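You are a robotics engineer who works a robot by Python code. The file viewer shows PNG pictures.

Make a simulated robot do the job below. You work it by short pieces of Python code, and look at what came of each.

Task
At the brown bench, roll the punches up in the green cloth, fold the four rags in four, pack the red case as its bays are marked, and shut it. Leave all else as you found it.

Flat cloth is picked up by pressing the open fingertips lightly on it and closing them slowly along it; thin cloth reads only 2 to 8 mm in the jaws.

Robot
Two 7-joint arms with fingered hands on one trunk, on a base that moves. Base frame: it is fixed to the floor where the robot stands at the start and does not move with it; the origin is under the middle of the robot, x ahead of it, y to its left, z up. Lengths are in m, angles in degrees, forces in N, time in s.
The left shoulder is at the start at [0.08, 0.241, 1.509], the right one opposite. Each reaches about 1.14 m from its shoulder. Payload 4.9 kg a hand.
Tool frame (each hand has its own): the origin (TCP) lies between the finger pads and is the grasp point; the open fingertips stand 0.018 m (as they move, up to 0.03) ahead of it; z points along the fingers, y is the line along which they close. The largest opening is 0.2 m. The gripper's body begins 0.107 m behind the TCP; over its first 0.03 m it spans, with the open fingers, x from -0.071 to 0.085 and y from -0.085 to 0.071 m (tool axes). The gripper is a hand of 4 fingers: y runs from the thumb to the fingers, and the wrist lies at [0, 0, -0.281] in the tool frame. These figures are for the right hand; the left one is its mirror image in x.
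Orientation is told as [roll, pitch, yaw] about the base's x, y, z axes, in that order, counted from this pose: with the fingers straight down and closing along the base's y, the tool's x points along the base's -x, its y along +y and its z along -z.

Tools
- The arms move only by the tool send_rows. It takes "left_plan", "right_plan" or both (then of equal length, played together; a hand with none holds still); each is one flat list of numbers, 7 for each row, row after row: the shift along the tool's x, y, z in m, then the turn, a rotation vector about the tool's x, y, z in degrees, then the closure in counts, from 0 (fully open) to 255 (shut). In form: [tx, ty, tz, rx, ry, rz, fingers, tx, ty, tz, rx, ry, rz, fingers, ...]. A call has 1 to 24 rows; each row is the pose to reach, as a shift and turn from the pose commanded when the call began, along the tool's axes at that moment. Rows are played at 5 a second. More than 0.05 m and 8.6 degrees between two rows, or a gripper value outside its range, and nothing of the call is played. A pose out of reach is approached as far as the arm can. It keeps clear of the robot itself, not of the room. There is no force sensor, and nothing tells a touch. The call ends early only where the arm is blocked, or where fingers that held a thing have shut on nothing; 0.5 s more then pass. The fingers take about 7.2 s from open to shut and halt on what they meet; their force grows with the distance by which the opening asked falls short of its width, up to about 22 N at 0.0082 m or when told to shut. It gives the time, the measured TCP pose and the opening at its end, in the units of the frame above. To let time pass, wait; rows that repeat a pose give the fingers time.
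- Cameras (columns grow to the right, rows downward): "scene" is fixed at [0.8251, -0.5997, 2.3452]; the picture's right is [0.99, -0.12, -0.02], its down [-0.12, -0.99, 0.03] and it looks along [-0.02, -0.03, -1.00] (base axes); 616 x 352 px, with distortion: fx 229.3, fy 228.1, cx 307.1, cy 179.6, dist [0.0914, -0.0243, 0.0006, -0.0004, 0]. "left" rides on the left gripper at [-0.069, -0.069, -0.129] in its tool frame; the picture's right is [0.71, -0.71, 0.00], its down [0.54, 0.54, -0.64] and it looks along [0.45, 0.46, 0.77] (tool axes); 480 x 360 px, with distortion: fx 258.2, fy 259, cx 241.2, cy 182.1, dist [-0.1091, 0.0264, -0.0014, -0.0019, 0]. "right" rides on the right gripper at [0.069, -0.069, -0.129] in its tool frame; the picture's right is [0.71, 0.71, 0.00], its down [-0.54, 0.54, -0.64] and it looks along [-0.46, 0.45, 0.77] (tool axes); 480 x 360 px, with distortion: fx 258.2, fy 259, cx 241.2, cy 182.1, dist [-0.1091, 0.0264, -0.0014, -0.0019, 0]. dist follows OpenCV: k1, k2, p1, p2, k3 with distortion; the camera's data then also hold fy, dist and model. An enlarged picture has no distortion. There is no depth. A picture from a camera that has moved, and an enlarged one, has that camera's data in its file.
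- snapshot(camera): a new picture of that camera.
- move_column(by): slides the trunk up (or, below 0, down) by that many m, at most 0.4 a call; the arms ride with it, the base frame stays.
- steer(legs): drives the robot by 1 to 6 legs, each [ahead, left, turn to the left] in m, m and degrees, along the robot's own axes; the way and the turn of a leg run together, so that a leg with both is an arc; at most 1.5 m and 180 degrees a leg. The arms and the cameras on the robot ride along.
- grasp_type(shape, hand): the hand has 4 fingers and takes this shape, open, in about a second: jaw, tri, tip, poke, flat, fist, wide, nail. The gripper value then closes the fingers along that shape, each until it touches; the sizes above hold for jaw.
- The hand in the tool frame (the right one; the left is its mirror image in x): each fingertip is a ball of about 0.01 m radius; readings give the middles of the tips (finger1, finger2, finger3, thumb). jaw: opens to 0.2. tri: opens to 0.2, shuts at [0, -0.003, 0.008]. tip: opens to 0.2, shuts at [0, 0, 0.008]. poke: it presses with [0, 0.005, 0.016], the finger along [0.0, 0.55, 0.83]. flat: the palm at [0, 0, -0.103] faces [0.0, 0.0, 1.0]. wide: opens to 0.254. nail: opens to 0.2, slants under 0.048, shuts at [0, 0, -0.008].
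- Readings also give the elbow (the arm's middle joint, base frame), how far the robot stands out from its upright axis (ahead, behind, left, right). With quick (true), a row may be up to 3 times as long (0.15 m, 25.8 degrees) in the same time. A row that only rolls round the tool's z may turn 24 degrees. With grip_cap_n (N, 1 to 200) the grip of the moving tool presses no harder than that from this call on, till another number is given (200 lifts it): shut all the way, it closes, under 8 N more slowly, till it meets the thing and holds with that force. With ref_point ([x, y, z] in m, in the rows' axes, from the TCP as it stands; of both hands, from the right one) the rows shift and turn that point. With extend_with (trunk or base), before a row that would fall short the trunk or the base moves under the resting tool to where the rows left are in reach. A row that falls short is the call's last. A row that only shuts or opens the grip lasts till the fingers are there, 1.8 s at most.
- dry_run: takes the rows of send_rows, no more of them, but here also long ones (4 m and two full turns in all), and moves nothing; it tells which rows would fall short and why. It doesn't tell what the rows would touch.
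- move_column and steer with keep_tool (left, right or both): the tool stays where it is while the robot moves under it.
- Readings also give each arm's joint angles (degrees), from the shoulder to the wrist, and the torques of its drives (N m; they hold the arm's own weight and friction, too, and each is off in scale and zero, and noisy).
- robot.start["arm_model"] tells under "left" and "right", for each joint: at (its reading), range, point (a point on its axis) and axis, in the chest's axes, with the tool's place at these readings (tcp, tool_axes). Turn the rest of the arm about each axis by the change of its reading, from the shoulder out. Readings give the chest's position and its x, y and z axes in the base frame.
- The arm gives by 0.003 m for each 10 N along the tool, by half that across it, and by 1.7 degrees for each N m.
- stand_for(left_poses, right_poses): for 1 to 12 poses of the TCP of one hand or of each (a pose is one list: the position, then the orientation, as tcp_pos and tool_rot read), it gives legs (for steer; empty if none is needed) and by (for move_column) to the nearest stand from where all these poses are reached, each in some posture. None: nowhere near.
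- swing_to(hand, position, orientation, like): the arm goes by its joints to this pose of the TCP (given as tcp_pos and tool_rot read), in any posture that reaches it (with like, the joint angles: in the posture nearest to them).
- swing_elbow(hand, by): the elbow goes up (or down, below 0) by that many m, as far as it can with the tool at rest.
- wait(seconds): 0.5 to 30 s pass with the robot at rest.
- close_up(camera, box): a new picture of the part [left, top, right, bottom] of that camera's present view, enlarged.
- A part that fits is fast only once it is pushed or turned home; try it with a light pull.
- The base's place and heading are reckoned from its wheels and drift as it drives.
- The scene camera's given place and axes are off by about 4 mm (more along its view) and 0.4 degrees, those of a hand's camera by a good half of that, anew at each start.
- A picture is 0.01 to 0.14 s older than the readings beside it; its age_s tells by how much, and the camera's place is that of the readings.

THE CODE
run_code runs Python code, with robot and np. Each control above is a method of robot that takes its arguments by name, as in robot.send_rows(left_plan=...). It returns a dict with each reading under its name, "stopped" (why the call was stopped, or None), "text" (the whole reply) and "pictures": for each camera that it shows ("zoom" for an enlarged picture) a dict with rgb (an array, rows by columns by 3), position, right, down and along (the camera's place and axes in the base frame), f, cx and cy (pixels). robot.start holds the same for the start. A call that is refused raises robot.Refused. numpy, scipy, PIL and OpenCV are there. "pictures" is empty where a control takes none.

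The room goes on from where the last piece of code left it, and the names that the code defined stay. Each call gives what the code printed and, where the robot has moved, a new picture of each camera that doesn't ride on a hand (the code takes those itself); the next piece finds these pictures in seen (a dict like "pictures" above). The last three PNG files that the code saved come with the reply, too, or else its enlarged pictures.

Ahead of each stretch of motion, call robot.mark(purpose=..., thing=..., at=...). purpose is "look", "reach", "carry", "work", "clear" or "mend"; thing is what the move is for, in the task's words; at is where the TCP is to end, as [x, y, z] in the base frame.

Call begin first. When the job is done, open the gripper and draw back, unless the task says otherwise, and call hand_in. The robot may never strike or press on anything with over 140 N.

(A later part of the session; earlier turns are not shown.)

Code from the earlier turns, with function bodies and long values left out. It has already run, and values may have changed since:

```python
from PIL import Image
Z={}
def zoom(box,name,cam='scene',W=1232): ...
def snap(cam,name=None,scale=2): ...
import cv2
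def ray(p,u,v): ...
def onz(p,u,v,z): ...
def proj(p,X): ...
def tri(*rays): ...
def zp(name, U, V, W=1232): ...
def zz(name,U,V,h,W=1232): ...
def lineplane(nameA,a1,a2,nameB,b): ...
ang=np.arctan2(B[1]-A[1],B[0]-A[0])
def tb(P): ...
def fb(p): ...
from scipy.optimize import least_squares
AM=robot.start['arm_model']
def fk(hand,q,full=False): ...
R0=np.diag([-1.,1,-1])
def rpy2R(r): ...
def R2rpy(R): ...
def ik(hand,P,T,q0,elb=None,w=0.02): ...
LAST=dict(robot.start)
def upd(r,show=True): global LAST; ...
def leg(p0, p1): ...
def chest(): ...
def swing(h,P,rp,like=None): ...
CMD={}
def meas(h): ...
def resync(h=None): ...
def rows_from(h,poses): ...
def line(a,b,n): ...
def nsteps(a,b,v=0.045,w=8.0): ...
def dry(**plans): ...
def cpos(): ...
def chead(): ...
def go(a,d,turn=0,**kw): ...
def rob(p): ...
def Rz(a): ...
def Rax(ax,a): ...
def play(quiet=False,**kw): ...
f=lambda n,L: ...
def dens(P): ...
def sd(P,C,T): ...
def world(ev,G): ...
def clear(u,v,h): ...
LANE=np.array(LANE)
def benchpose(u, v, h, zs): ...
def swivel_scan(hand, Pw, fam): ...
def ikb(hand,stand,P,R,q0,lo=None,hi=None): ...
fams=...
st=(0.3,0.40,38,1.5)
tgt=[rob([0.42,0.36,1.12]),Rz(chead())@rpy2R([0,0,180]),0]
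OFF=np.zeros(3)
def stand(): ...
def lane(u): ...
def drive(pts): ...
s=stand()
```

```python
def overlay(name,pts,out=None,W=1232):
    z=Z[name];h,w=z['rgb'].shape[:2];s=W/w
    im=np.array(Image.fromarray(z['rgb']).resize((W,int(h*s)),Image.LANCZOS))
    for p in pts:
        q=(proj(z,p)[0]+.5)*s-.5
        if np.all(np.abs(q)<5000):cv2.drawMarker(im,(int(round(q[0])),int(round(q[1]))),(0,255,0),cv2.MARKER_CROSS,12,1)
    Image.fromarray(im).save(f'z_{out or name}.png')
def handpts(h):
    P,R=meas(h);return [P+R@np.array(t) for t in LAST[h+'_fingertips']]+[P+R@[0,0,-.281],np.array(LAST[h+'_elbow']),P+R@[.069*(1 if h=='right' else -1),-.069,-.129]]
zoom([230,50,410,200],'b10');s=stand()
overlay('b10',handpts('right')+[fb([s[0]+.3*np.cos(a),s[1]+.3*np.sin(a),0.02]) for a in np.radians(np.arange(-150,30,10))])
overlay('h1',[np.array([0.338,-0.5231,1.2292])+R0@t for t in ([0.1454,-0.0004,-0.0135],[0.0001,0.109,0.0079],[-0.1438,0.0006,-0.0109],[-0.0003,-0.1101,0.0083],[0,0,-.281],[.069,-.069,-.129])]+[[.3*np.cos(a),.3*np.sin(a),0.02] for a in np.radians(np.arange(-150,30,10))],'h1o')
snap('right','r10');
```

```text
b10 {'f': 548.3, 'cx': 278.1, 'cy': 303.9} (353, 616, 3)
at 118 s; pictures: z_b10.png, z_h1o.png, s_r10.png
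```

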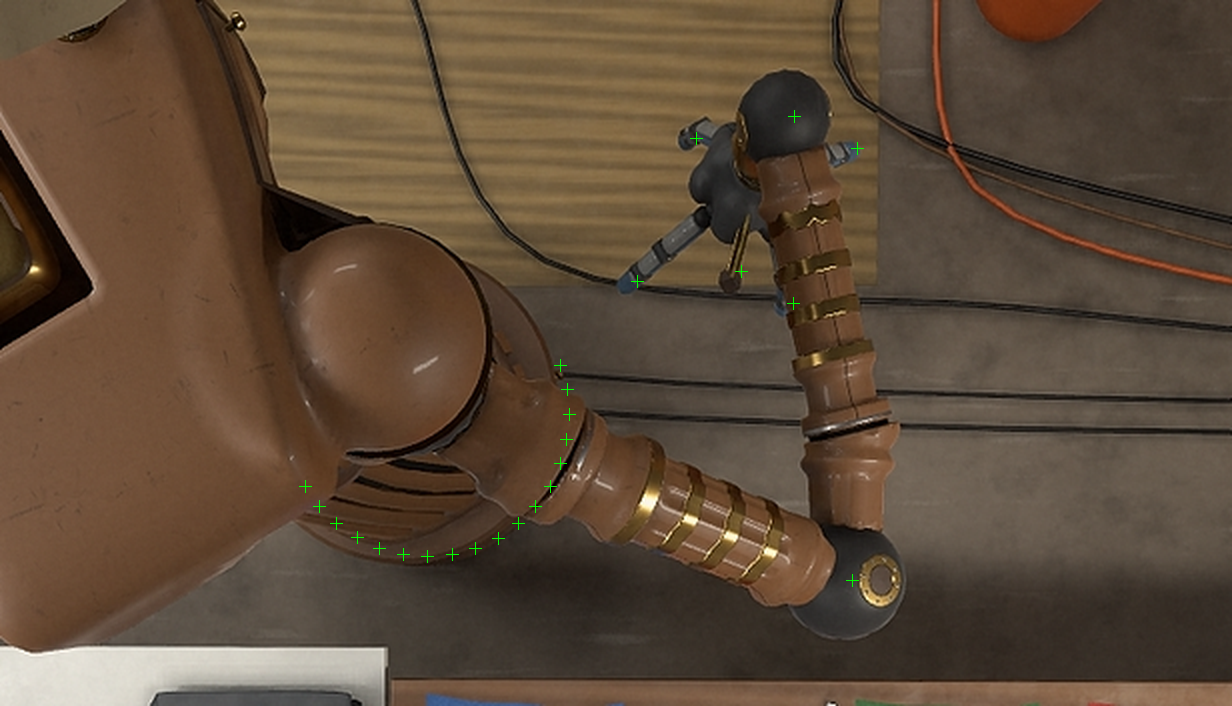

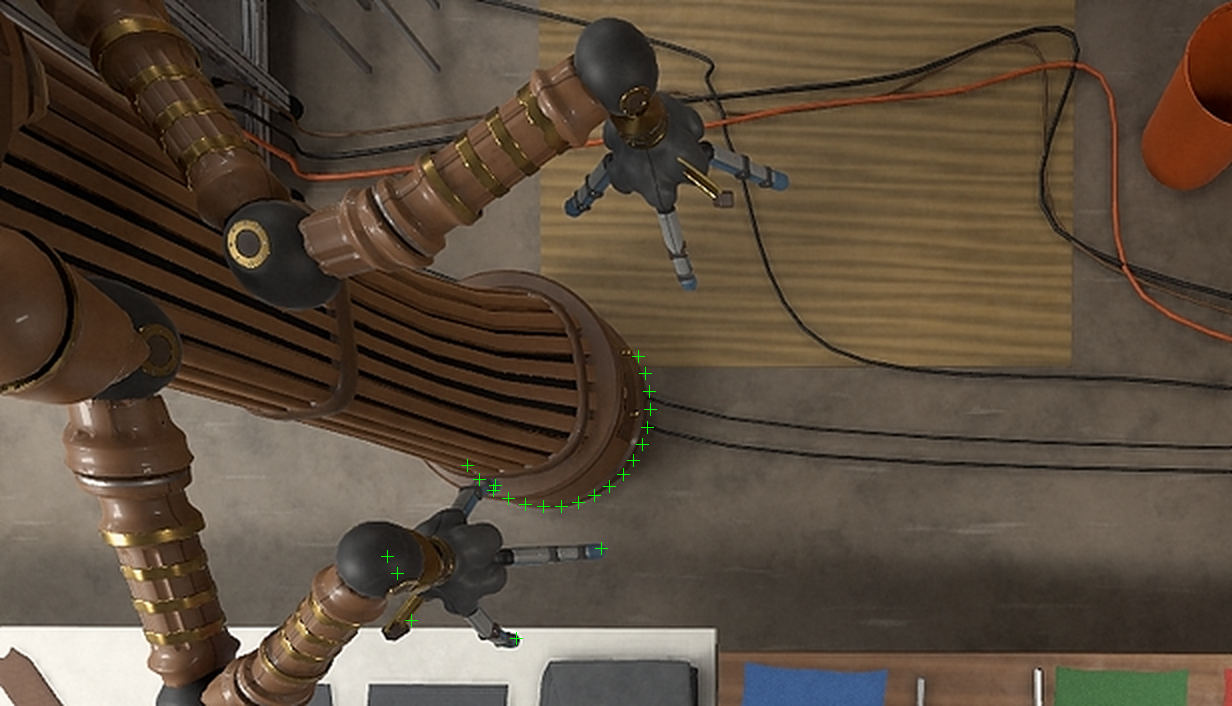

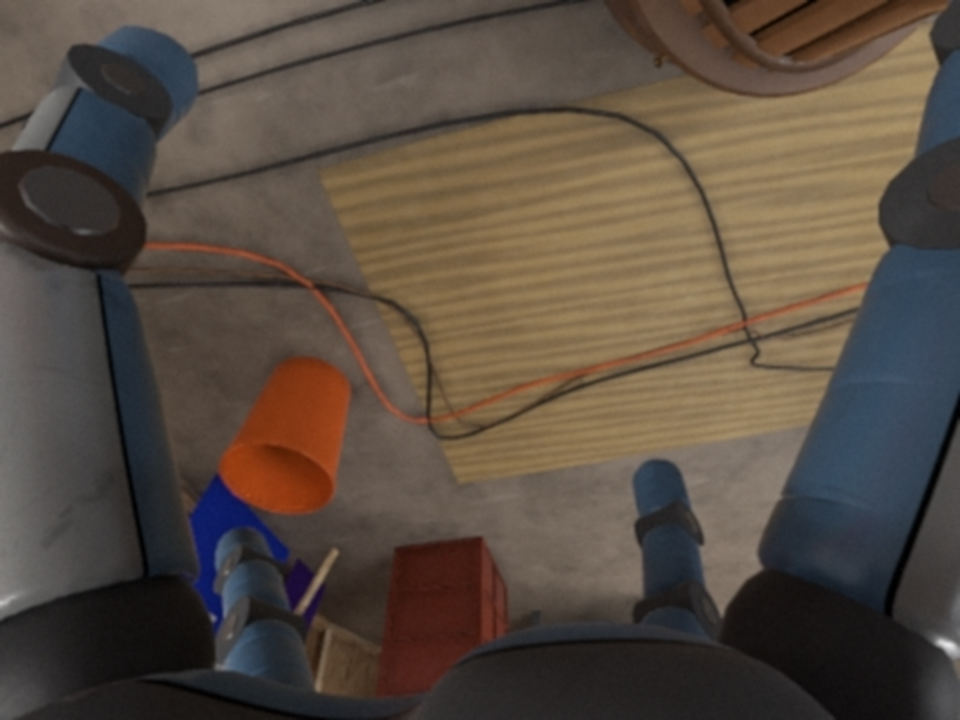

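```python
OFF=np.array([-0.008,-0.012,0]);LANE[:,1]+=0.003
print(stand(),clear(*stand()))
robot.mark(purpose='reach',thing='brown bench',at=fb([0.75,0.6,1.07]).tolist())
drive([lane(0.0)+[0,0.004,0],lane(0.26)]);
zoom([270,40,450,200],'b11');s=stand()-OFF
overlay('b11',handpts('right')+[fb([s[0]+.3*np.cos(a),s[1]+.3*np.sin(a),0.02]) for a in np.radians(np.arange(-150,30,10))])
```

```text
[-0.0725  0.4669 30.8636] [0.0796 0.0386 0.0771]
[[0.054, -0.05, 6.542], [0.182, -0.188, 3.934]] 3.1 stand [ 0.2626  0.4264 41.6315] [0.0743 0.0616 0.0598]
b11 {'f': 516.3, 'cx': 193.4, 'cy': 306.7} (353, 616, 3)
at 121 s; pictures: scene, z_b11.png
```

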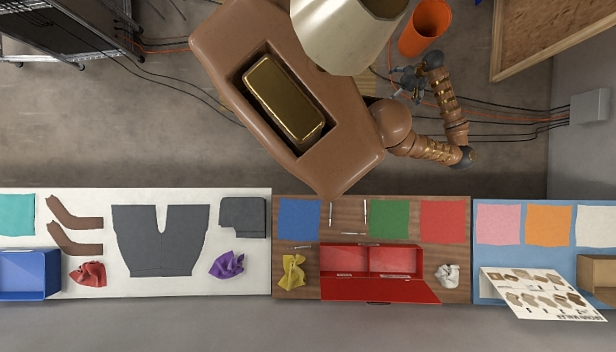

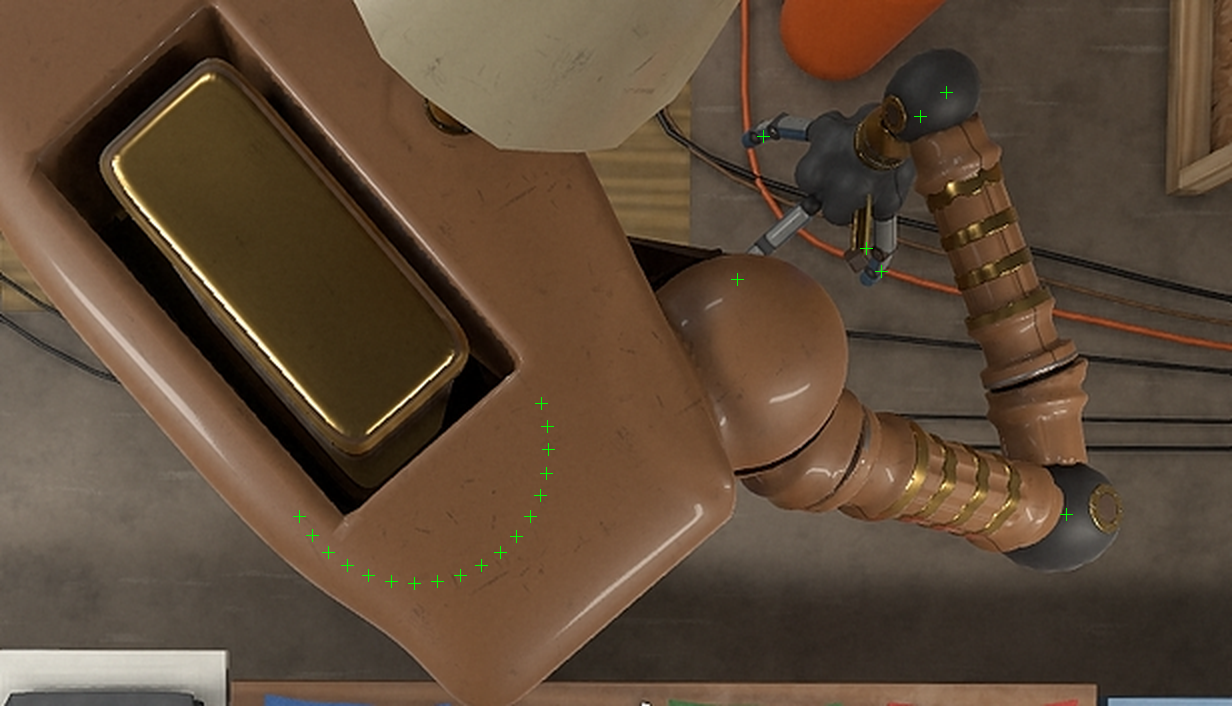

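```python
def RB(psi,tilt=None):
    R=Rz(psi)@R0
    if tilt is not None:R=Rax(tilt[0],tilt[1])@R
    return Rz(np.degrees(ang))@R
def ikc(hand,P,R,q0,el=None):
    Cp,Ca=chest();q,e,a,pts=ik(hand,Ca.T@(P-Cp),Ca.T@R,np.array(q0,float),None if el is None else Ca.T@(el-Cp),w=0.1)
    return q,e,a,tb(Cp+Ca@pts[3])
for nm,P in(('p1',[0.377,-0.1,1.05]),('p1',[0.377,-0.1,0.88]),('green',[0.75,-0.12,0.9]),('p4',[0.195,-0.343,0.88]),('p3',[0.5,-0.25,.88])):
    for psi in(-135,-45,45,135):
        b=None
        for j7 in(-120,0,120):
            o=ikc('right',fb(P),RB(psi),[-20,-58,95,100,70,-85,j7])
            if b is None or o[1]+o[2]/100<b[1]+b[2]/100-1e-4:b=o
        print(nm,psi,b[0].round(0),round(b[1],3),round(b[2],1),b[3].round(2))
```

```text
p1 -135 [  35.  -43.   88.  126.   49. -115.  -12.] 0.0 0.0 [0.19 0.24 1.18]
p1 -45 [ 32. -62.  78. 126.  61. -98. -89.] 0.0 0.0 [0.11 0.21 1.3 ]
p1 45 [  35.  -48.   86.  126.   52. -111.  172.] 0.0 0.0 [0.17 0.23 1.21]
p1 135 [  35.  -43.   88.  126.   49. -115.   78.] 0.0 0.0 [0.19 0.24 1.18]
p1 -135 [ 46. -35.  72. 111.  33. -99. -23.] 0.0 0.0 [0.24 0.29 1.13]
p1 -45 [ 32. -58.  62. 111.  50. -80. -92.] 0.0 0.0 [0.13 0.22 1.26]
p1 45 [ 36. -51.  65. 111.  46. -86. 172.] 0.0 0.0 [0.15 0.25 1.22]
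p1 135 [ 41. -43.  69. 111.  40. -93.  75.] 0.0 0.0 [0.19 0.27 1.17]
green -135 [ -22.  -18.  109.  102.   19. -108.    4.] 0.0 0.0 [0.45 0.16 1.09]
green -45 [-16. -40.  85. 102.  41. -96. -66.] 0.0 0.0 [0.37 0.05 1.17]
green 45 [ -22.  -59.   71.  102.   56.  -80. -142.] 0.0 0.0 [ 0.35 -0.04  1.27]
green 135 [ -18.  -23.  102.  102.   24. -106.   99.] 0.0 0.0 [0.43 0.13 1.1 ]
p4 -135 [  4. -53. 105.  55.  51. -81. -44.] 0.0 0.0 [0.22 0.06 1.25]
p4 -45 [   5.  -59.   92.   55.   63.  -75. -131.] 0.0 0.0 [0.2  0.05 1.29]
p4 45 [  5. -57.  96.  55.  60. -77. 138.] 0.0 0.0 [0.21 0.06 1.28]
p4 135 [   5.  -66.   78.   55. -104.   68. -128.] 0.0 0.0 [0.19 0.04 1.32]
p3 -135 [  -0.  -28.  110.   90.   27. -100.  -21.] 0.0 0.0 [0.35 0.13 1.12]
p3 -45 [  4. -50.  83.  90.  50. -85. -92.] 0.0 0.0 [0.25 0.07 1.22]
p3 45 [  4. -42.  91.  90.  43. -91. 172.] 0.0 0.0 [0.27 0.1  1.18]
p3 135 [  -1.  -66.   67.   90. -115.   70.  -82.] 0.0 0.0 [0.22 0.01 1.32]
at 121 s; pictures: none, as the robot has not moved
```

```python
REG=np.array([0.008,0.012,0.0]);RC=np.array([0.5,-0.15])   # reckoned = true rotated about RC by REG[2], + REG[:2]
def W(p):
    p=np.array(p,float);q=(Rz(REG[2])[:2,:2]@(p[:2]-RC))+RC+REG[:2];return fb([q[0],q[1],p[2]])
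def Wi(P):
    p=tb(P);q=Rz(-REG[2])[:2,:2]@(p[:2]-RC-REG[:2])+RC;return np.array([q[0],q[1],p[2]])
def RW(psi,tilt=None):return Rz(REG[2])@RB(psi,tilt)
def G(gap):return 255*(1-gap/0.2)
robot.mark(purpose='reach',thing='first punch',at=W([0.377,-0.10,0.88]).tolist())
upd(robot.grasp_type(shape='jaw',hand='right'))
c=CMD['right'];play(right=[[c[0]+[0,0,0.01],c[1],G(0.07)]])
q=ikc('right',W([0.377,-0.09,1.05]),RW(-47),[30,-58,80,126,60,-98,-89])[0];print(q)
ok=swing('right',W([0.377,-0.09,1.05]),R2rpy(RW(-47)),q);resync()
print(LAST['right_fingertips'],LAST['right_finger_gap'])
snap('right','r11');
```

```text
right t 123.0 tcp [0.7537 0.6015 1.085 ] err [-1.9 -3.1  2.3] gap 0.1218 q [59.3, 68.1, -101.1, 132.2, 66.1, -96.6, -16.3]
[  34.8782  -59.5071   77.2867  129.0961   59.123  -100.6295  -86.3729]
refused it found no way there; nothing moved
[[0.065, -0.0003, 0.0081], [0.0, 0.0662, 0.0086], [-0.0651, 0.0007, 0.0085], [-0.0004, -0.076, 0.0083]] 0.1218
at 123 s; pictures: scene, s_r11.png
```

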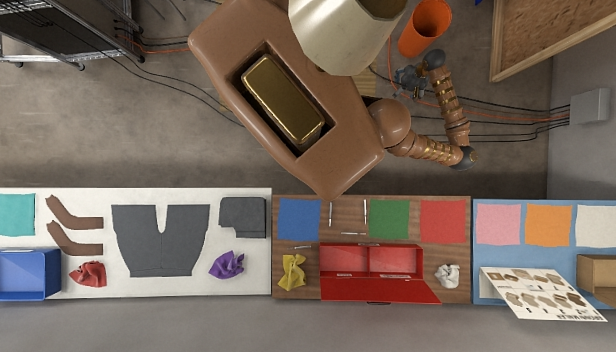

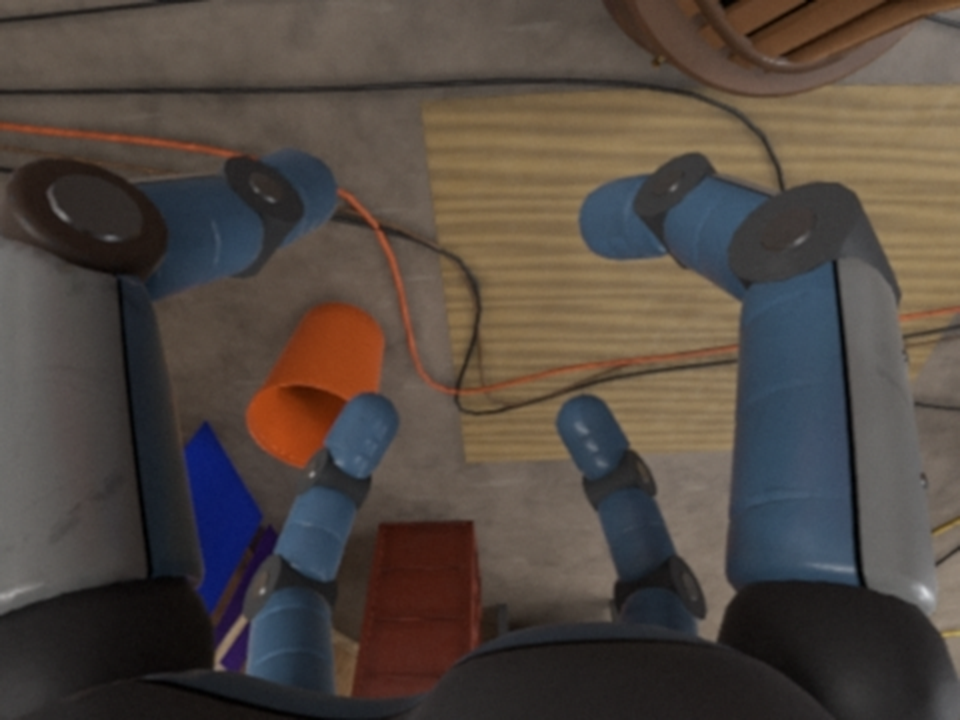

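```python
done=False
for P in([0.62,-0.06,1.05],[0.75,-0.02,1.05],[0.85,0.05,1.03],[0.95,0.15,1.0],[0.92,0.25,1.0],[0.9,0.3,1.2]):
  for psi in(-47,-135):
    q,e,a,el=ikc('right',W(P),RW(psi),[-40,-55,85,115,55,-95,-30]);print(P,psi,q.round(0),round(e,3),el.round(2))
    if e<.003 and swing('right',W(P),R2rpy(RW(psi)),q):done=True;break
  if done:break
resync();print(LAST['right_fingertips'],LAST['right_finger_gap'])
snap('right','r11');
```

```text
[0.62, -0.06, 1.05] -47 [ -1. -66.  73. 131.  62. -94. -46.] 0.0 [0.22 0.01 1.32]
right 133.7 [1.1793, -0.8378, 1.0499] [0.2, 0.1, -53.7] [1.1, -60.4, 74.6, 134.2, 58.6, -100.2, -47.2] [0.7831, -0.727, 1.278]
[[0.0447, 0.0006, 0.0087], [0.0, 0.045, 0.0084], [-0.0437, -0.0001, 0.0086], [-0.0001, -0.0453, 0.0086]] 0.0693
at 134 s; pictures: scene, s_r11.png
```

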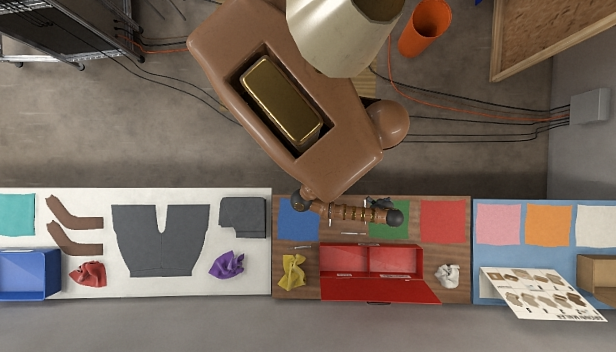

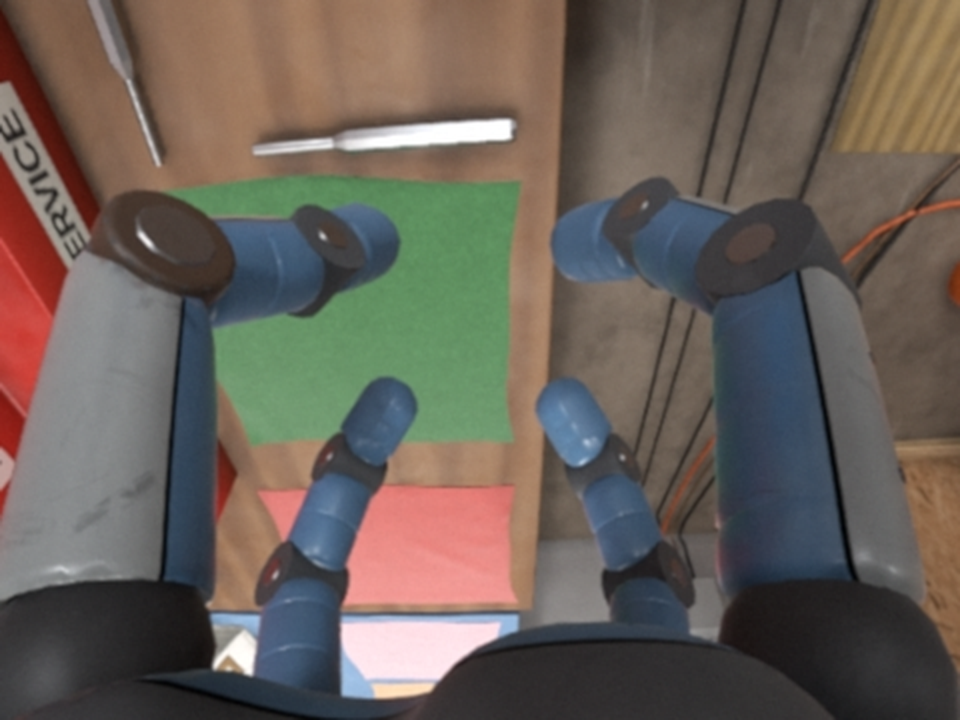

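```python
def sp(name,U,V,s=2):return ray(Z[name],(U+.5)/s-.5,(V+.5)/s-.5)
def hit(r,z):o,d=r;return o+d*(z-o[2])/d[2]
pairs=[(('b',285,105),(520,182),0),(('b',739,114),(513,442),0),(('b',720,568),(254,444),0),(('red',303,175),(515,486),0),(('red',804,165),(515,602),0),(('red',298,670),(257,490),0),
(('a',1167,110),(515,129),.007),(('a',1172,400),(253,150),.007),(('a',1179,516),(160,164),.006)]
def fitreg(prs,fixH=None):
    # prs: (scene ray, hand ray, dz)
    def f(x):
        h=x[3] if fixH is None else fixH;out=[]
        for rs,rh,dz in prs:
            p=tb(hit(rs,h+dz));q=Rz(x[2])[:2,:2]@(p[:2]-RC)+RC+x[:2];X=fb([q[0],q[1],h+dz])-rh[0]
            out+=list((X/np.linalg.norm(X)-rh[1])*258)
        return out
    s=least_squares(f,[0,0,0,0.86]);print(s.x,np.round(np.linalg.norm(s.fun.reshape(-1,3),axis=1),1));return s.x
x=fitreg([(zp(*a),sp('r11',*b),dz) for a,b,dz in pairs])
zoom([110,30,290,120],'p2h',cam='right');
```

```text
[0.0206 0.001  0.1133 0.8537] [0.5 0.4 0.8 1.  0.7 0.  0.2 0.2 0.5]
p2h {'f': 652.6, 'cx': 351.0, 'cy': 461.0} (358, 480, 3)
at 134 s; pictures: z_p2h.png
```

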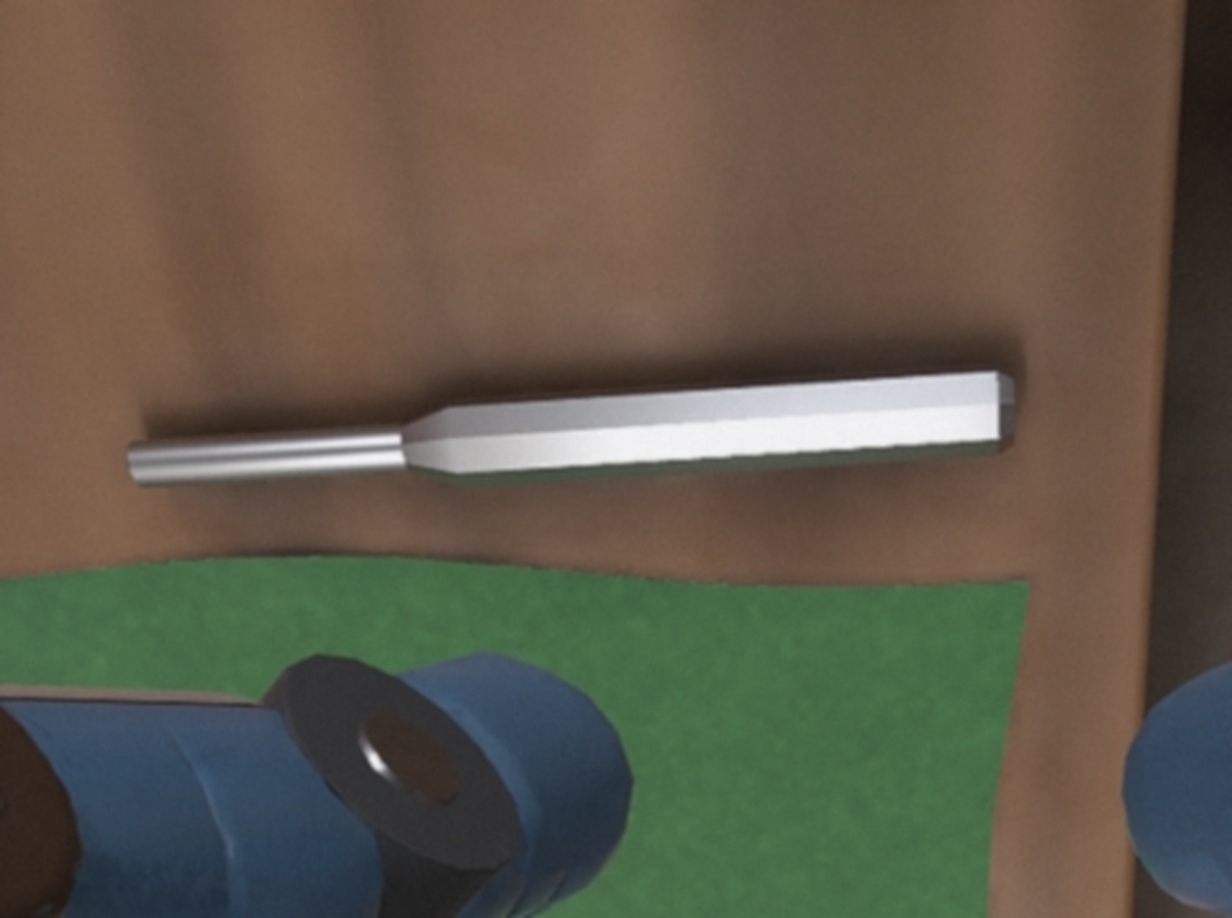

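```python
REG[:]=x[:3];H=0.854
def S(n,U,V,dz=0):return tb(zz(n,U,V,H+dz))
def Hc(n,U,V,dz=0):return Wi(zz(n,U,V,H+dz))
PU={k:(S('a',*a,.006),S('a',*b,.006)) for k,(a,b) in dict(p1=((770,140),(758,430)),p2=((1167,110),(1172,400)),p3=((888,502),(1179,516)),p4=((537,660),(249,691))).items()}
print(PU,Hc('p2h',1013,411,.006),Hc('p2h',128,464,.006))
PU['p2']=(Hc('p2h',1013,411,.006),Hc('p2h',128,464,.006))
def pgrip(k,d):
    a,b=PU[k];e=(b-a)/np.linalg.norm(b-a);return a+e*d,np.degrees(np.arctan2(e[1],e[0]))
def pose(p,psi,gap,tilt=None):return [W(p),RW(psi,tilt),G(gap)]
def path(h,wps,v=0.045,w=8.0):
    # wps: list of pose or (pose,n)
    out=[];a=CMD[h]
    for b in wps:
        n=0
        if isinstance(b,tuple):b,n=b
        out+=line(a,b,max(n,nsteps(a,b,v,w)));a=b
    return out
c,a=pgrip('p2',0.060);psi=a+45;print(c,psi)
pr=path('right',[(pose([c[0]-.001,c[1],H+.07],psi,0.046),7),(pose([c[0]-.001,c[1],H+.035],psi,0.046),3),(pose([c[0]-.001,c[1],H+.024],psi,0.046),2)])
az=np.radians(-106);tl=([np.sin(az),-np.cos(az),0],20)
OBS=pose([0.84,0.60,1.24],120,0.2,tl);print('look',Rz(-np.degrees(ang))@OBS[1]@[.45,.46,.77])
pl=path('left',[OBS]);print(len(pl),len(pr));r=dry(left=pl)
if 'short' not in r['text']:
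    robot.mark(purpose='reach',thing='punch beside the green cloth',at=pr[-1][0].tolist())
    n=len(pl);pr=path('right',[(pose([c[0]-.001,c[1],H+.07],psi,0.046),n-6),(pose([c[0]-.001,c[1],H+.035],psi,0.046),3),(pose([c[0]-.001,c[1],H+.024],psi,0.046),3)])
    play(left=pl,right=pr);print(LAST['right_fingertips'],LAST['right_joint torques'])
    snap('left','l12');snap('right','r12')
```

```text
{'p1': (array([ 0.379 , -0.0468,  0.86  ]), array([ 0.3732, -0.2075,  0.86  ])), 'p2': (array([ 0.5963, -0.0296,  0.86  ]), array([ 0.6005, -0.1896,  0.86  ])), 'p3': (array([ 0.445 , -0.2471,  0.86  ]), array([ 0.605, -0.254,  0.86 ])), 'p4': (array([ 0.2515, -0.3365,  0.86  ]), array([ 0.0917, -0.3549,  0.86  ]))} [ 0.597  -0.0287  0.86  ] [ 0.6002 -0.1902  0.86  ]
[ 0.5982 -0.0887  0.86  ] -43.86955167279868
look [-0.2336 -0.836  -0.5035]
15 12
every row is in reach
left fingertips at the last pose, as now bent (base frame): [[1.428, -0.091, 1.22], [1.386, -0.265, 1.261], [1.548, -0.348, 1.289], [1.585, -0.187, 1.207]]
left t 138.0 tcp [0.8609 0.5985 1.2414] err [ 1.4 -3.4  1.4] gap 0.1995 q [-1.5, 83.6, -81.8, 78.9, 100.6, -88.8, -111.1]
right t 138.0 tcp [ 0.6176 -0.0888  0.8775] err [-0.2 -1.3 -0.5] gap 0.0465 q [6.6, -50.3, 63.3, 114.8, 43.3, -87.4, -65.1]
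[[0.0316, -0.0004, 0.0082], [-0.0005, 0.0329, 0.0074], [-0.0324, -0.0002, 0.0078], [-0.0005, -0.0331, 0.0078]] [-1.36, -18.69, 6.52, 6.83, -0.18, -0.23, 0.07]
at 138 s; pictures: scene, s_l12.png, s_r12.png
```

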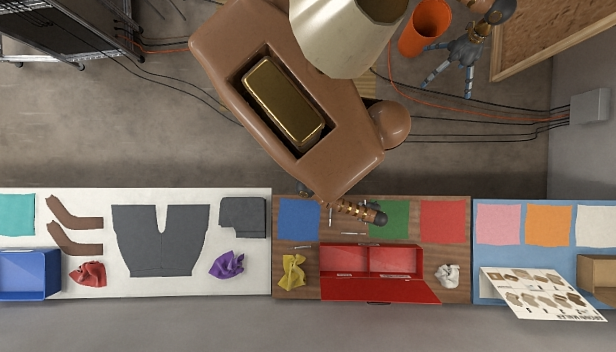

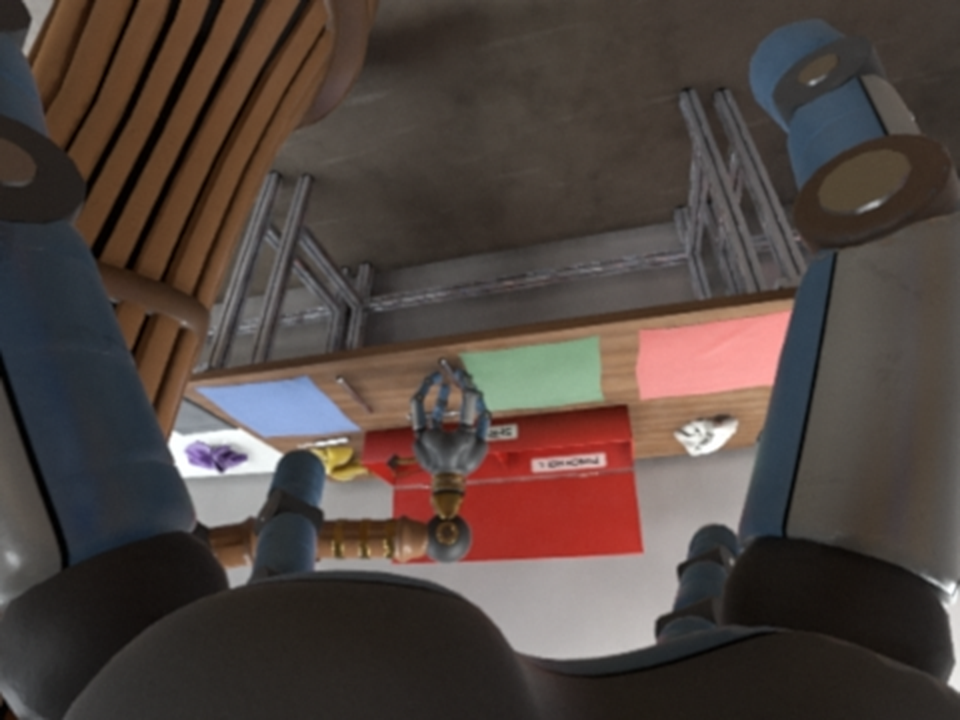

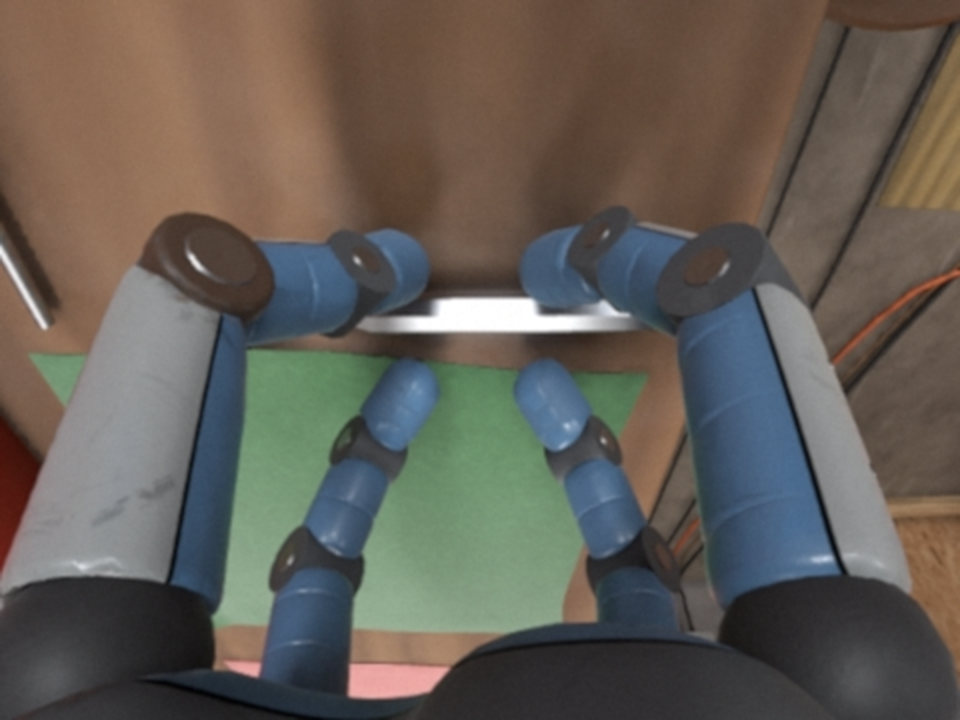

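```python
print(tri(sp('r11',520,182),sp('r12',648,374)),tri(sp('r11',513,442),sp('r12',567,629)),tri(sp('r11',160,164),sp('r12',46,325)))
def lz(p,half,name,cam='left',flip=True):
    # zoom of a camera round a bench point
    pic=robot.snapshot(camera=cam)['pictures'][cam];c=proj(pic,W(p) if cam!='scene' else fb(p))[0];h,w=pic['rgb'].shape[:2]
    d=np.linalg.norm((W(p) if cam!='scene' else fb(p))-pic['position']);hx=max(half/d*pic['f'],w/12);hy=hx*h/w
    x0=np.clip(c[0]-hx,0,w-2*hx);y0=np.clip(c[1]-hy,0,h-2*hy)
    z=robot.close_up(camera=cam,box=[int(x0),int(y0),int(x0+2*hx),int(y0+2*hy)])['pictures']['zoom']
    if cam!='scene' and flip:
        z=dict(z);z['rgb']=z['rgb'][::-1,::-1].copy();z['right']=-z['right'];z['down']=-z['down'];z['cx']=w-1-z['cx'];z['cy']=z['rgb'].shape[0]-1-z['cy']
    Z[name]=z;hh,ww=z['rgb'].shape[:2]
    Image.fromarray(z['rgb']).resize((1232,int(1232*hh/ww)),Image.LANCZOS).save(f'z_{name}.png');return z
lz([0.6,-0.09,0.9],0.1,'lv');overlay('lv',handpts('right')[:4])
zoom([180,100,300,200],'rv',cam='right');overlay('rv',handpts('right')[:4]+[W(PU['p2'][0]+(PU['p2'][1]-PU['p2'][0])*t) for t in(.25,.3,.35,.4,.45,.5)])
```

```text
(array([ 1.2042, -0.8174,  0.8549]), [0.0004979963182698288, 0.0004979963182698795]) (array([ 1.4527, -0.8488,  0.8507]), [0.0025960068259303693, 0.0025960068259303403]) (array([ 1.1517, -1.039 ,  0.8618]), [7.910085883226588e-05, 7.910085883249244e-05])
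rv {'f': 914.9, 'cx': 243.7, 'cy': 294.6} (358, 480, 3)
at 138 s; pictures: z_lv.png, z_rv.png
```

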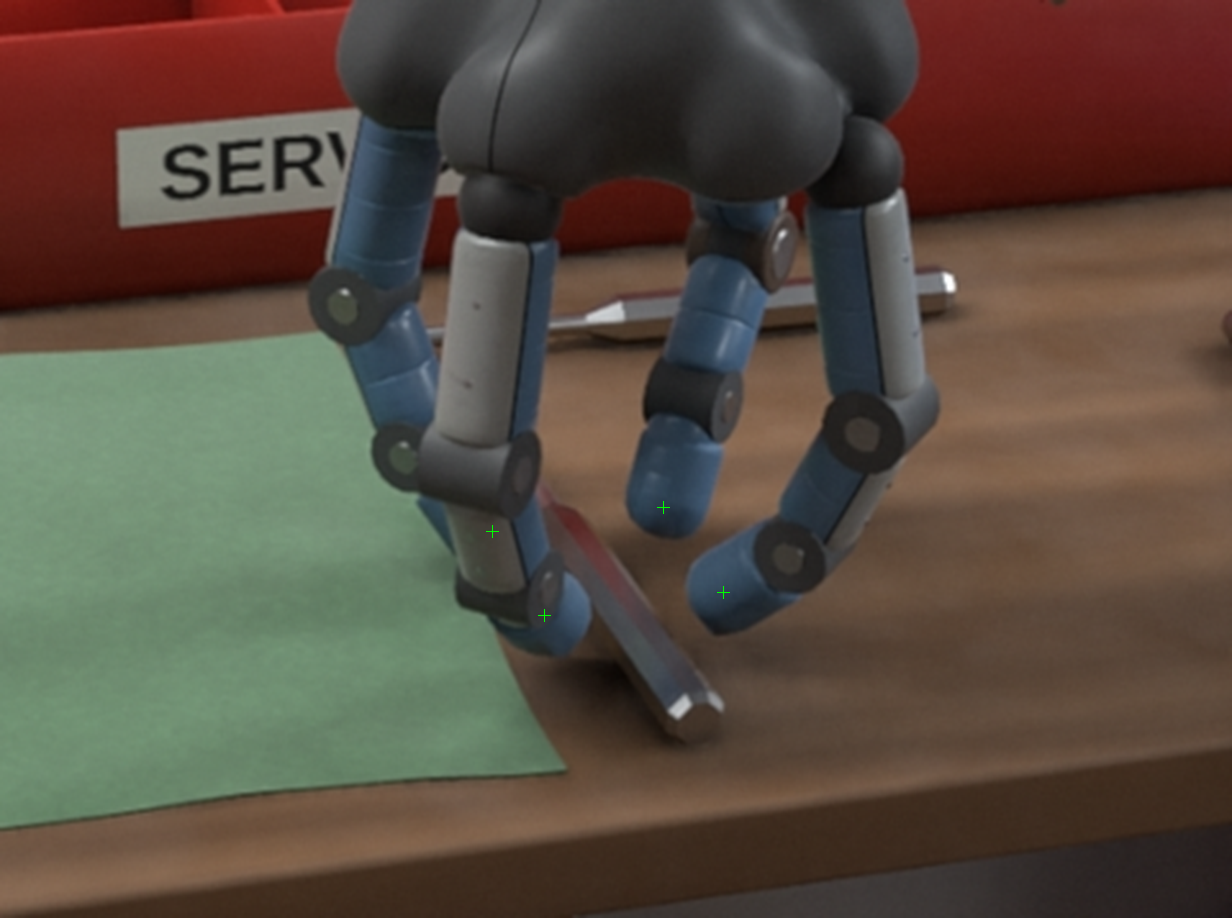

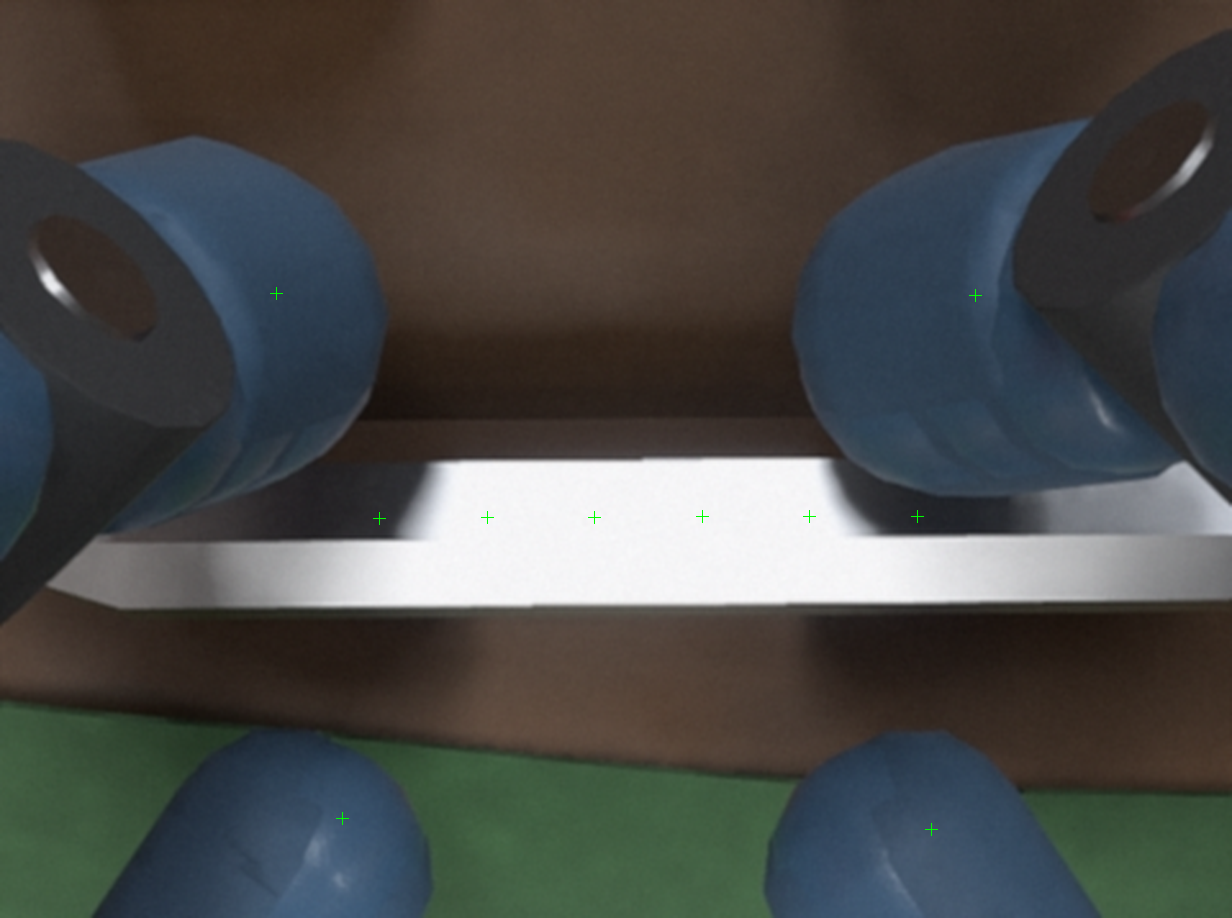

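```python
c2=c.copy()
robot.mark(purpose='reach',thing='punch beside the green cloth',at=W([c[0],c[1],0.872]).tolist())
play(right=path('right',[(pose([c[0]-.001,c[1],0.872],psi,0.042),2)]))
print(LAST['right_fingertips'],LAST['right_joint torques'])
play(right=[pose([c[0]-.001,c[1],0.872],psi,0.0)],grip_cap_n=12)
print(LAST['right_fingertips'],LAST['right_joint torques'])
lz([0.6,-0.09,0.89],0.08,'lv');snap('right','r13');
```

```text
right t 139.3 tcp [ 0.6176 -0.0883  0.872 ] err [-0.2 -0.8  0. ] gap 0.042 q [6.7, -50.1, 62.8, 114.3, 43.0, -86.8, -65.2]
[[0.0312, -0.0003, 0.0079], [-0.0003, 0.0308, 0.0076], [-0.0304, 0.0003, 0.008], [0.0001, -0.0301, 0.0079]] [-0.72, -18.6, 6.46, 6.95, -0.19, -0.19, 0.07]
right t 141.0 tcp [ 0.6176 -0.088   0.8733] err [-0.1 -0.5  1.3] gap 0.0192 q [6.7, -50.2, 62.9, 114.4, 43.1, -86.9, -65.2]
[[0.015, -0.0023, 0.0062], [-0.002, 0.0172, 0.0055], [-0.017, 0.0015, 0.0064], [0.0004, -0.0143, 0.0058]] [-0.04, -19.18, 6.25, 6.18, -0.29, -0.32, 0.09]
at 141 s; pictures: scene, z_lv.png, s_r13.png
```

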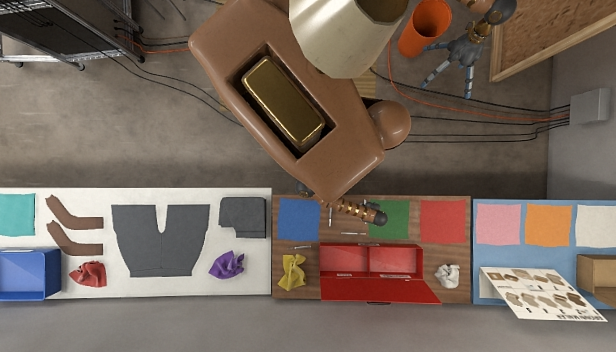

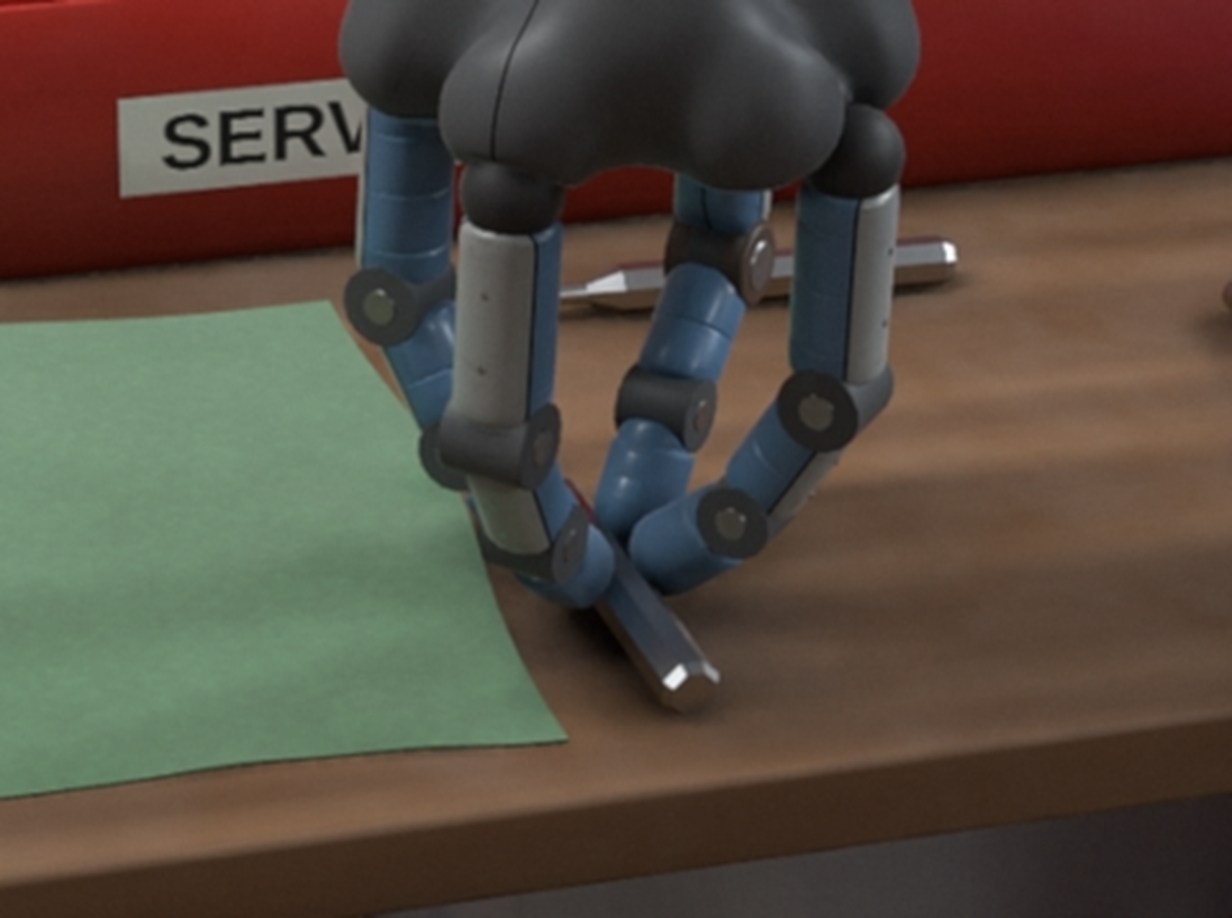

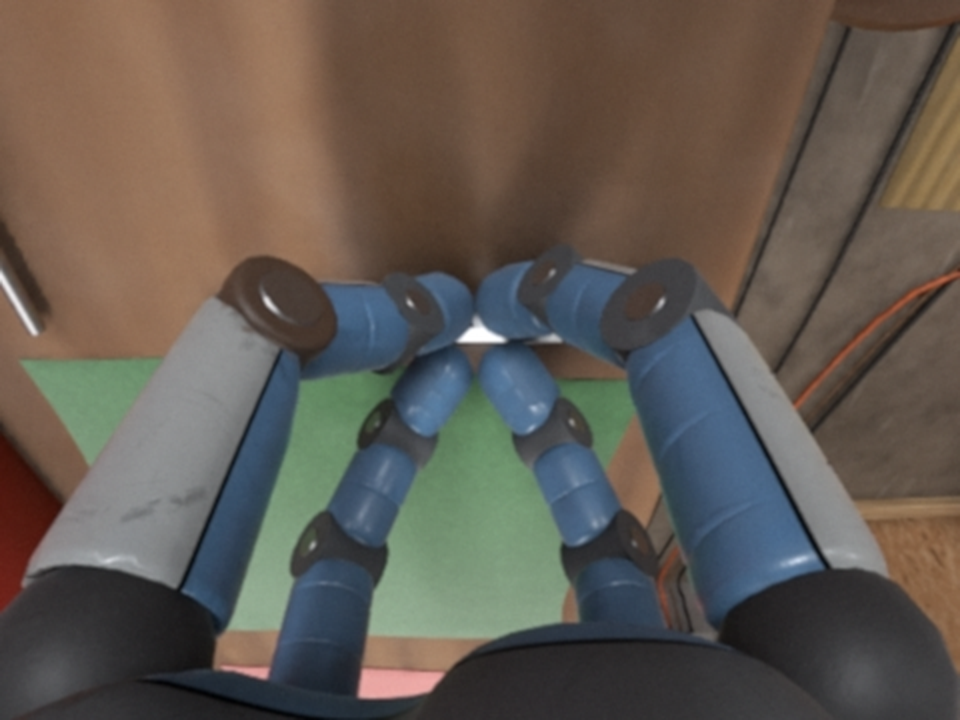

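```python
robot.mark(purpose='carry',thing='punch to the green cloth',at=W([0.77,-0.11,0.885]).tolist())
play(right=path('right',[(pose([c[0]-.001,c[1],0.892],psi,0.0),3)]))
print(LAST['right_fingertips'])
lz([0.6,-0.09,0.89],0.08,'lv');
```

```text
right t 142.0 tcp [ 0.6174 -0.0881  0.8931] err [-0.4 -0.6  1.1] gap 0.0189 q [6.6, -51.0, 64.2, 116.7, 44.2, -88.8, -64.4]
[[0.0142, -0.0037, 0.0056], [-0.0027, 0.0146, 0.0059], [-0.0158, 0.0026, 0.0059], [0.0004, -0.0143, 0.0058]]
at 142 s; pictures: scene, z_lv.png
```

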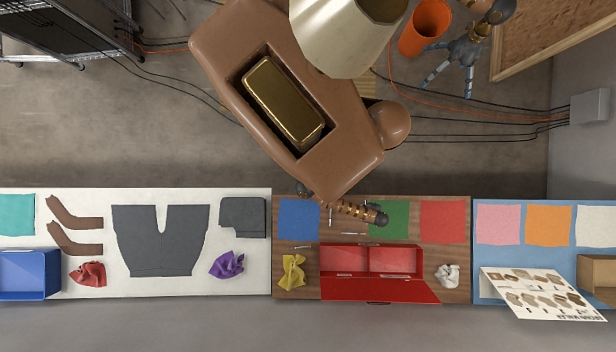

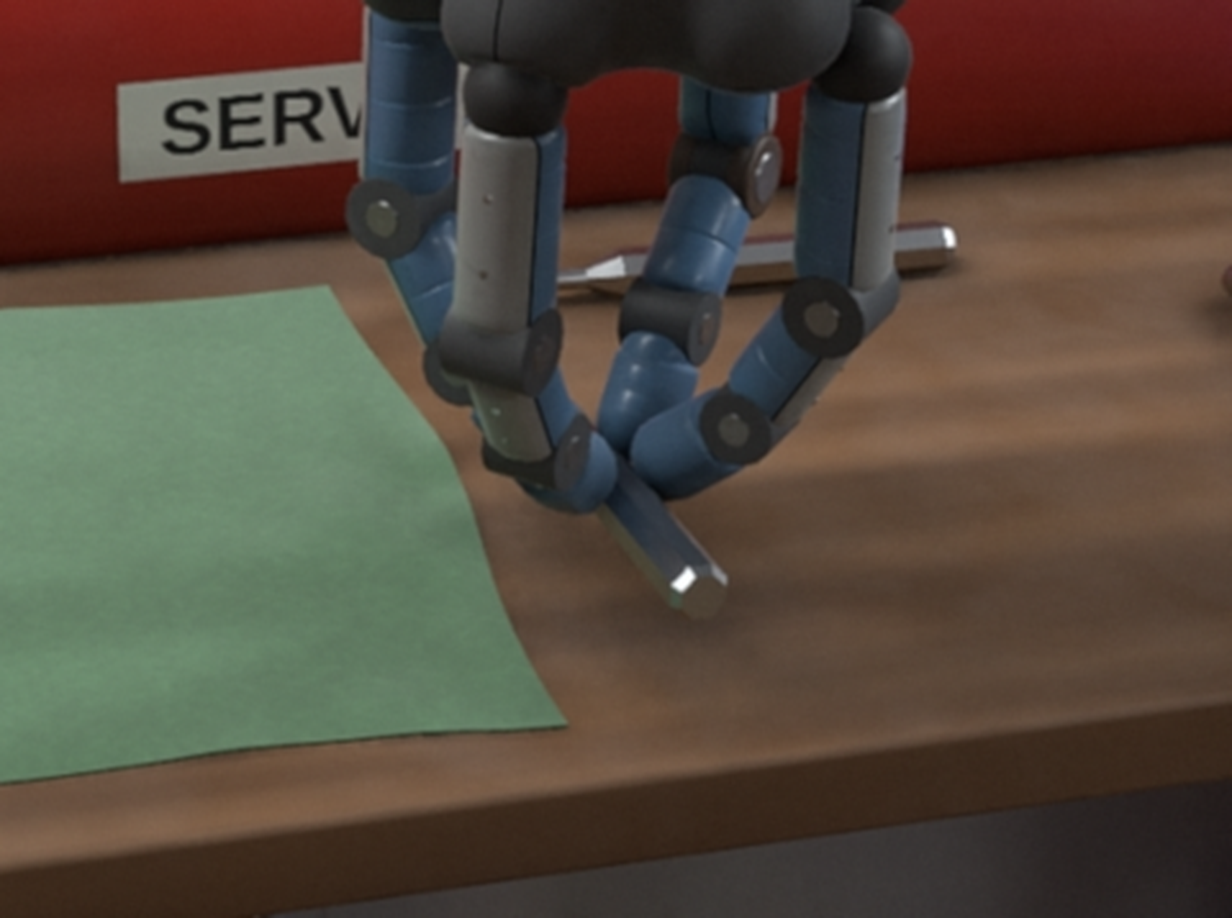

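```python
play(right=path('right',[(pose([0.66,-0.10,0.915],-75,0),5),(pose([0.77,-0.115,0.905],-136,0),8),(pose([0.77,-0.115,0.882],-136,0),3),(pose([0.77,-0.115,0.8755],-136,0),2)]))
lz([0.75,-0.12,0.88],0.14,'lv')
robot.mark(purpose='clear',thing='punch on the green cloth',at=W([0.77,-0.115,0.91]).tolist())
play(right=[pose([0.77,-0.115,0.8755],-136,0.036)])
c,a=pgrip('p1',0.062);psi=a+45;print(c,psi)
robot.mark(purpose='reach',thing='second punch',at=W([c[0],c[1],0.871]).tolist())
play(right=path('right',[(pose([0.77,-0.115,0.905],-136,0.044),2),pose([0.70,-0.115,0.93],-120,0.046),pose([c[0]+.03,c[1],0.93],psi-8,0.046),(pose([c[0],c[1],0.90],psi,0.046),2),(pose([c[0],c[1],0.882],psi,0.046),2)]))
lz([0.75,-0.12,0.86],0.16,'lv2');zoom([140,80,340,230],'rv',cam='right');overlay('rv',[W(PU['p1'][0]+(PU['p1'][1]-PU['p1'][0])*t) for t in(.25,.3,.35,.4,.45,.5)])
```

```text
right t 145.9 tcp [ 0.7906 -0.1148  0.8756] err [-0.1 -1.3  0.1] gap 0.0192 q [-22.2, -23.4, 99.6, 100.2, 23.5, -103.0, 15.1]
right t 146.9 tcp [ 0.7899 -0.1151  0.8758] err [-0.8 -1.5  0.3] gap 0.0363 q [-22.1, -23.4, 99.5, 100.3, 23.5, -103.0, 15.1]
[ 0.3768 -0.1088  0.86  ] -47.08448208004813
chest axes: [[0.8211, 0.5708, -0.0013], [-0.5708, 0.8211, 0.0016], [0.002, -0.0005, 1.0]]
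right t 150.5 tcp [ 0.5085 -0.1099  0.9309] err [0. 0. 0.] gap 0.0462 q [14.0, -66.5, 60.8, 120.4, 54.1, -79.1, -39.3]
rv {'f': 600.2, 'cx': 242.1, 'cy': 244.5} (358, 480, 3)
at 151 s; pictures: scene, z_lv.png, z_lv2.png, z_rv.png
```

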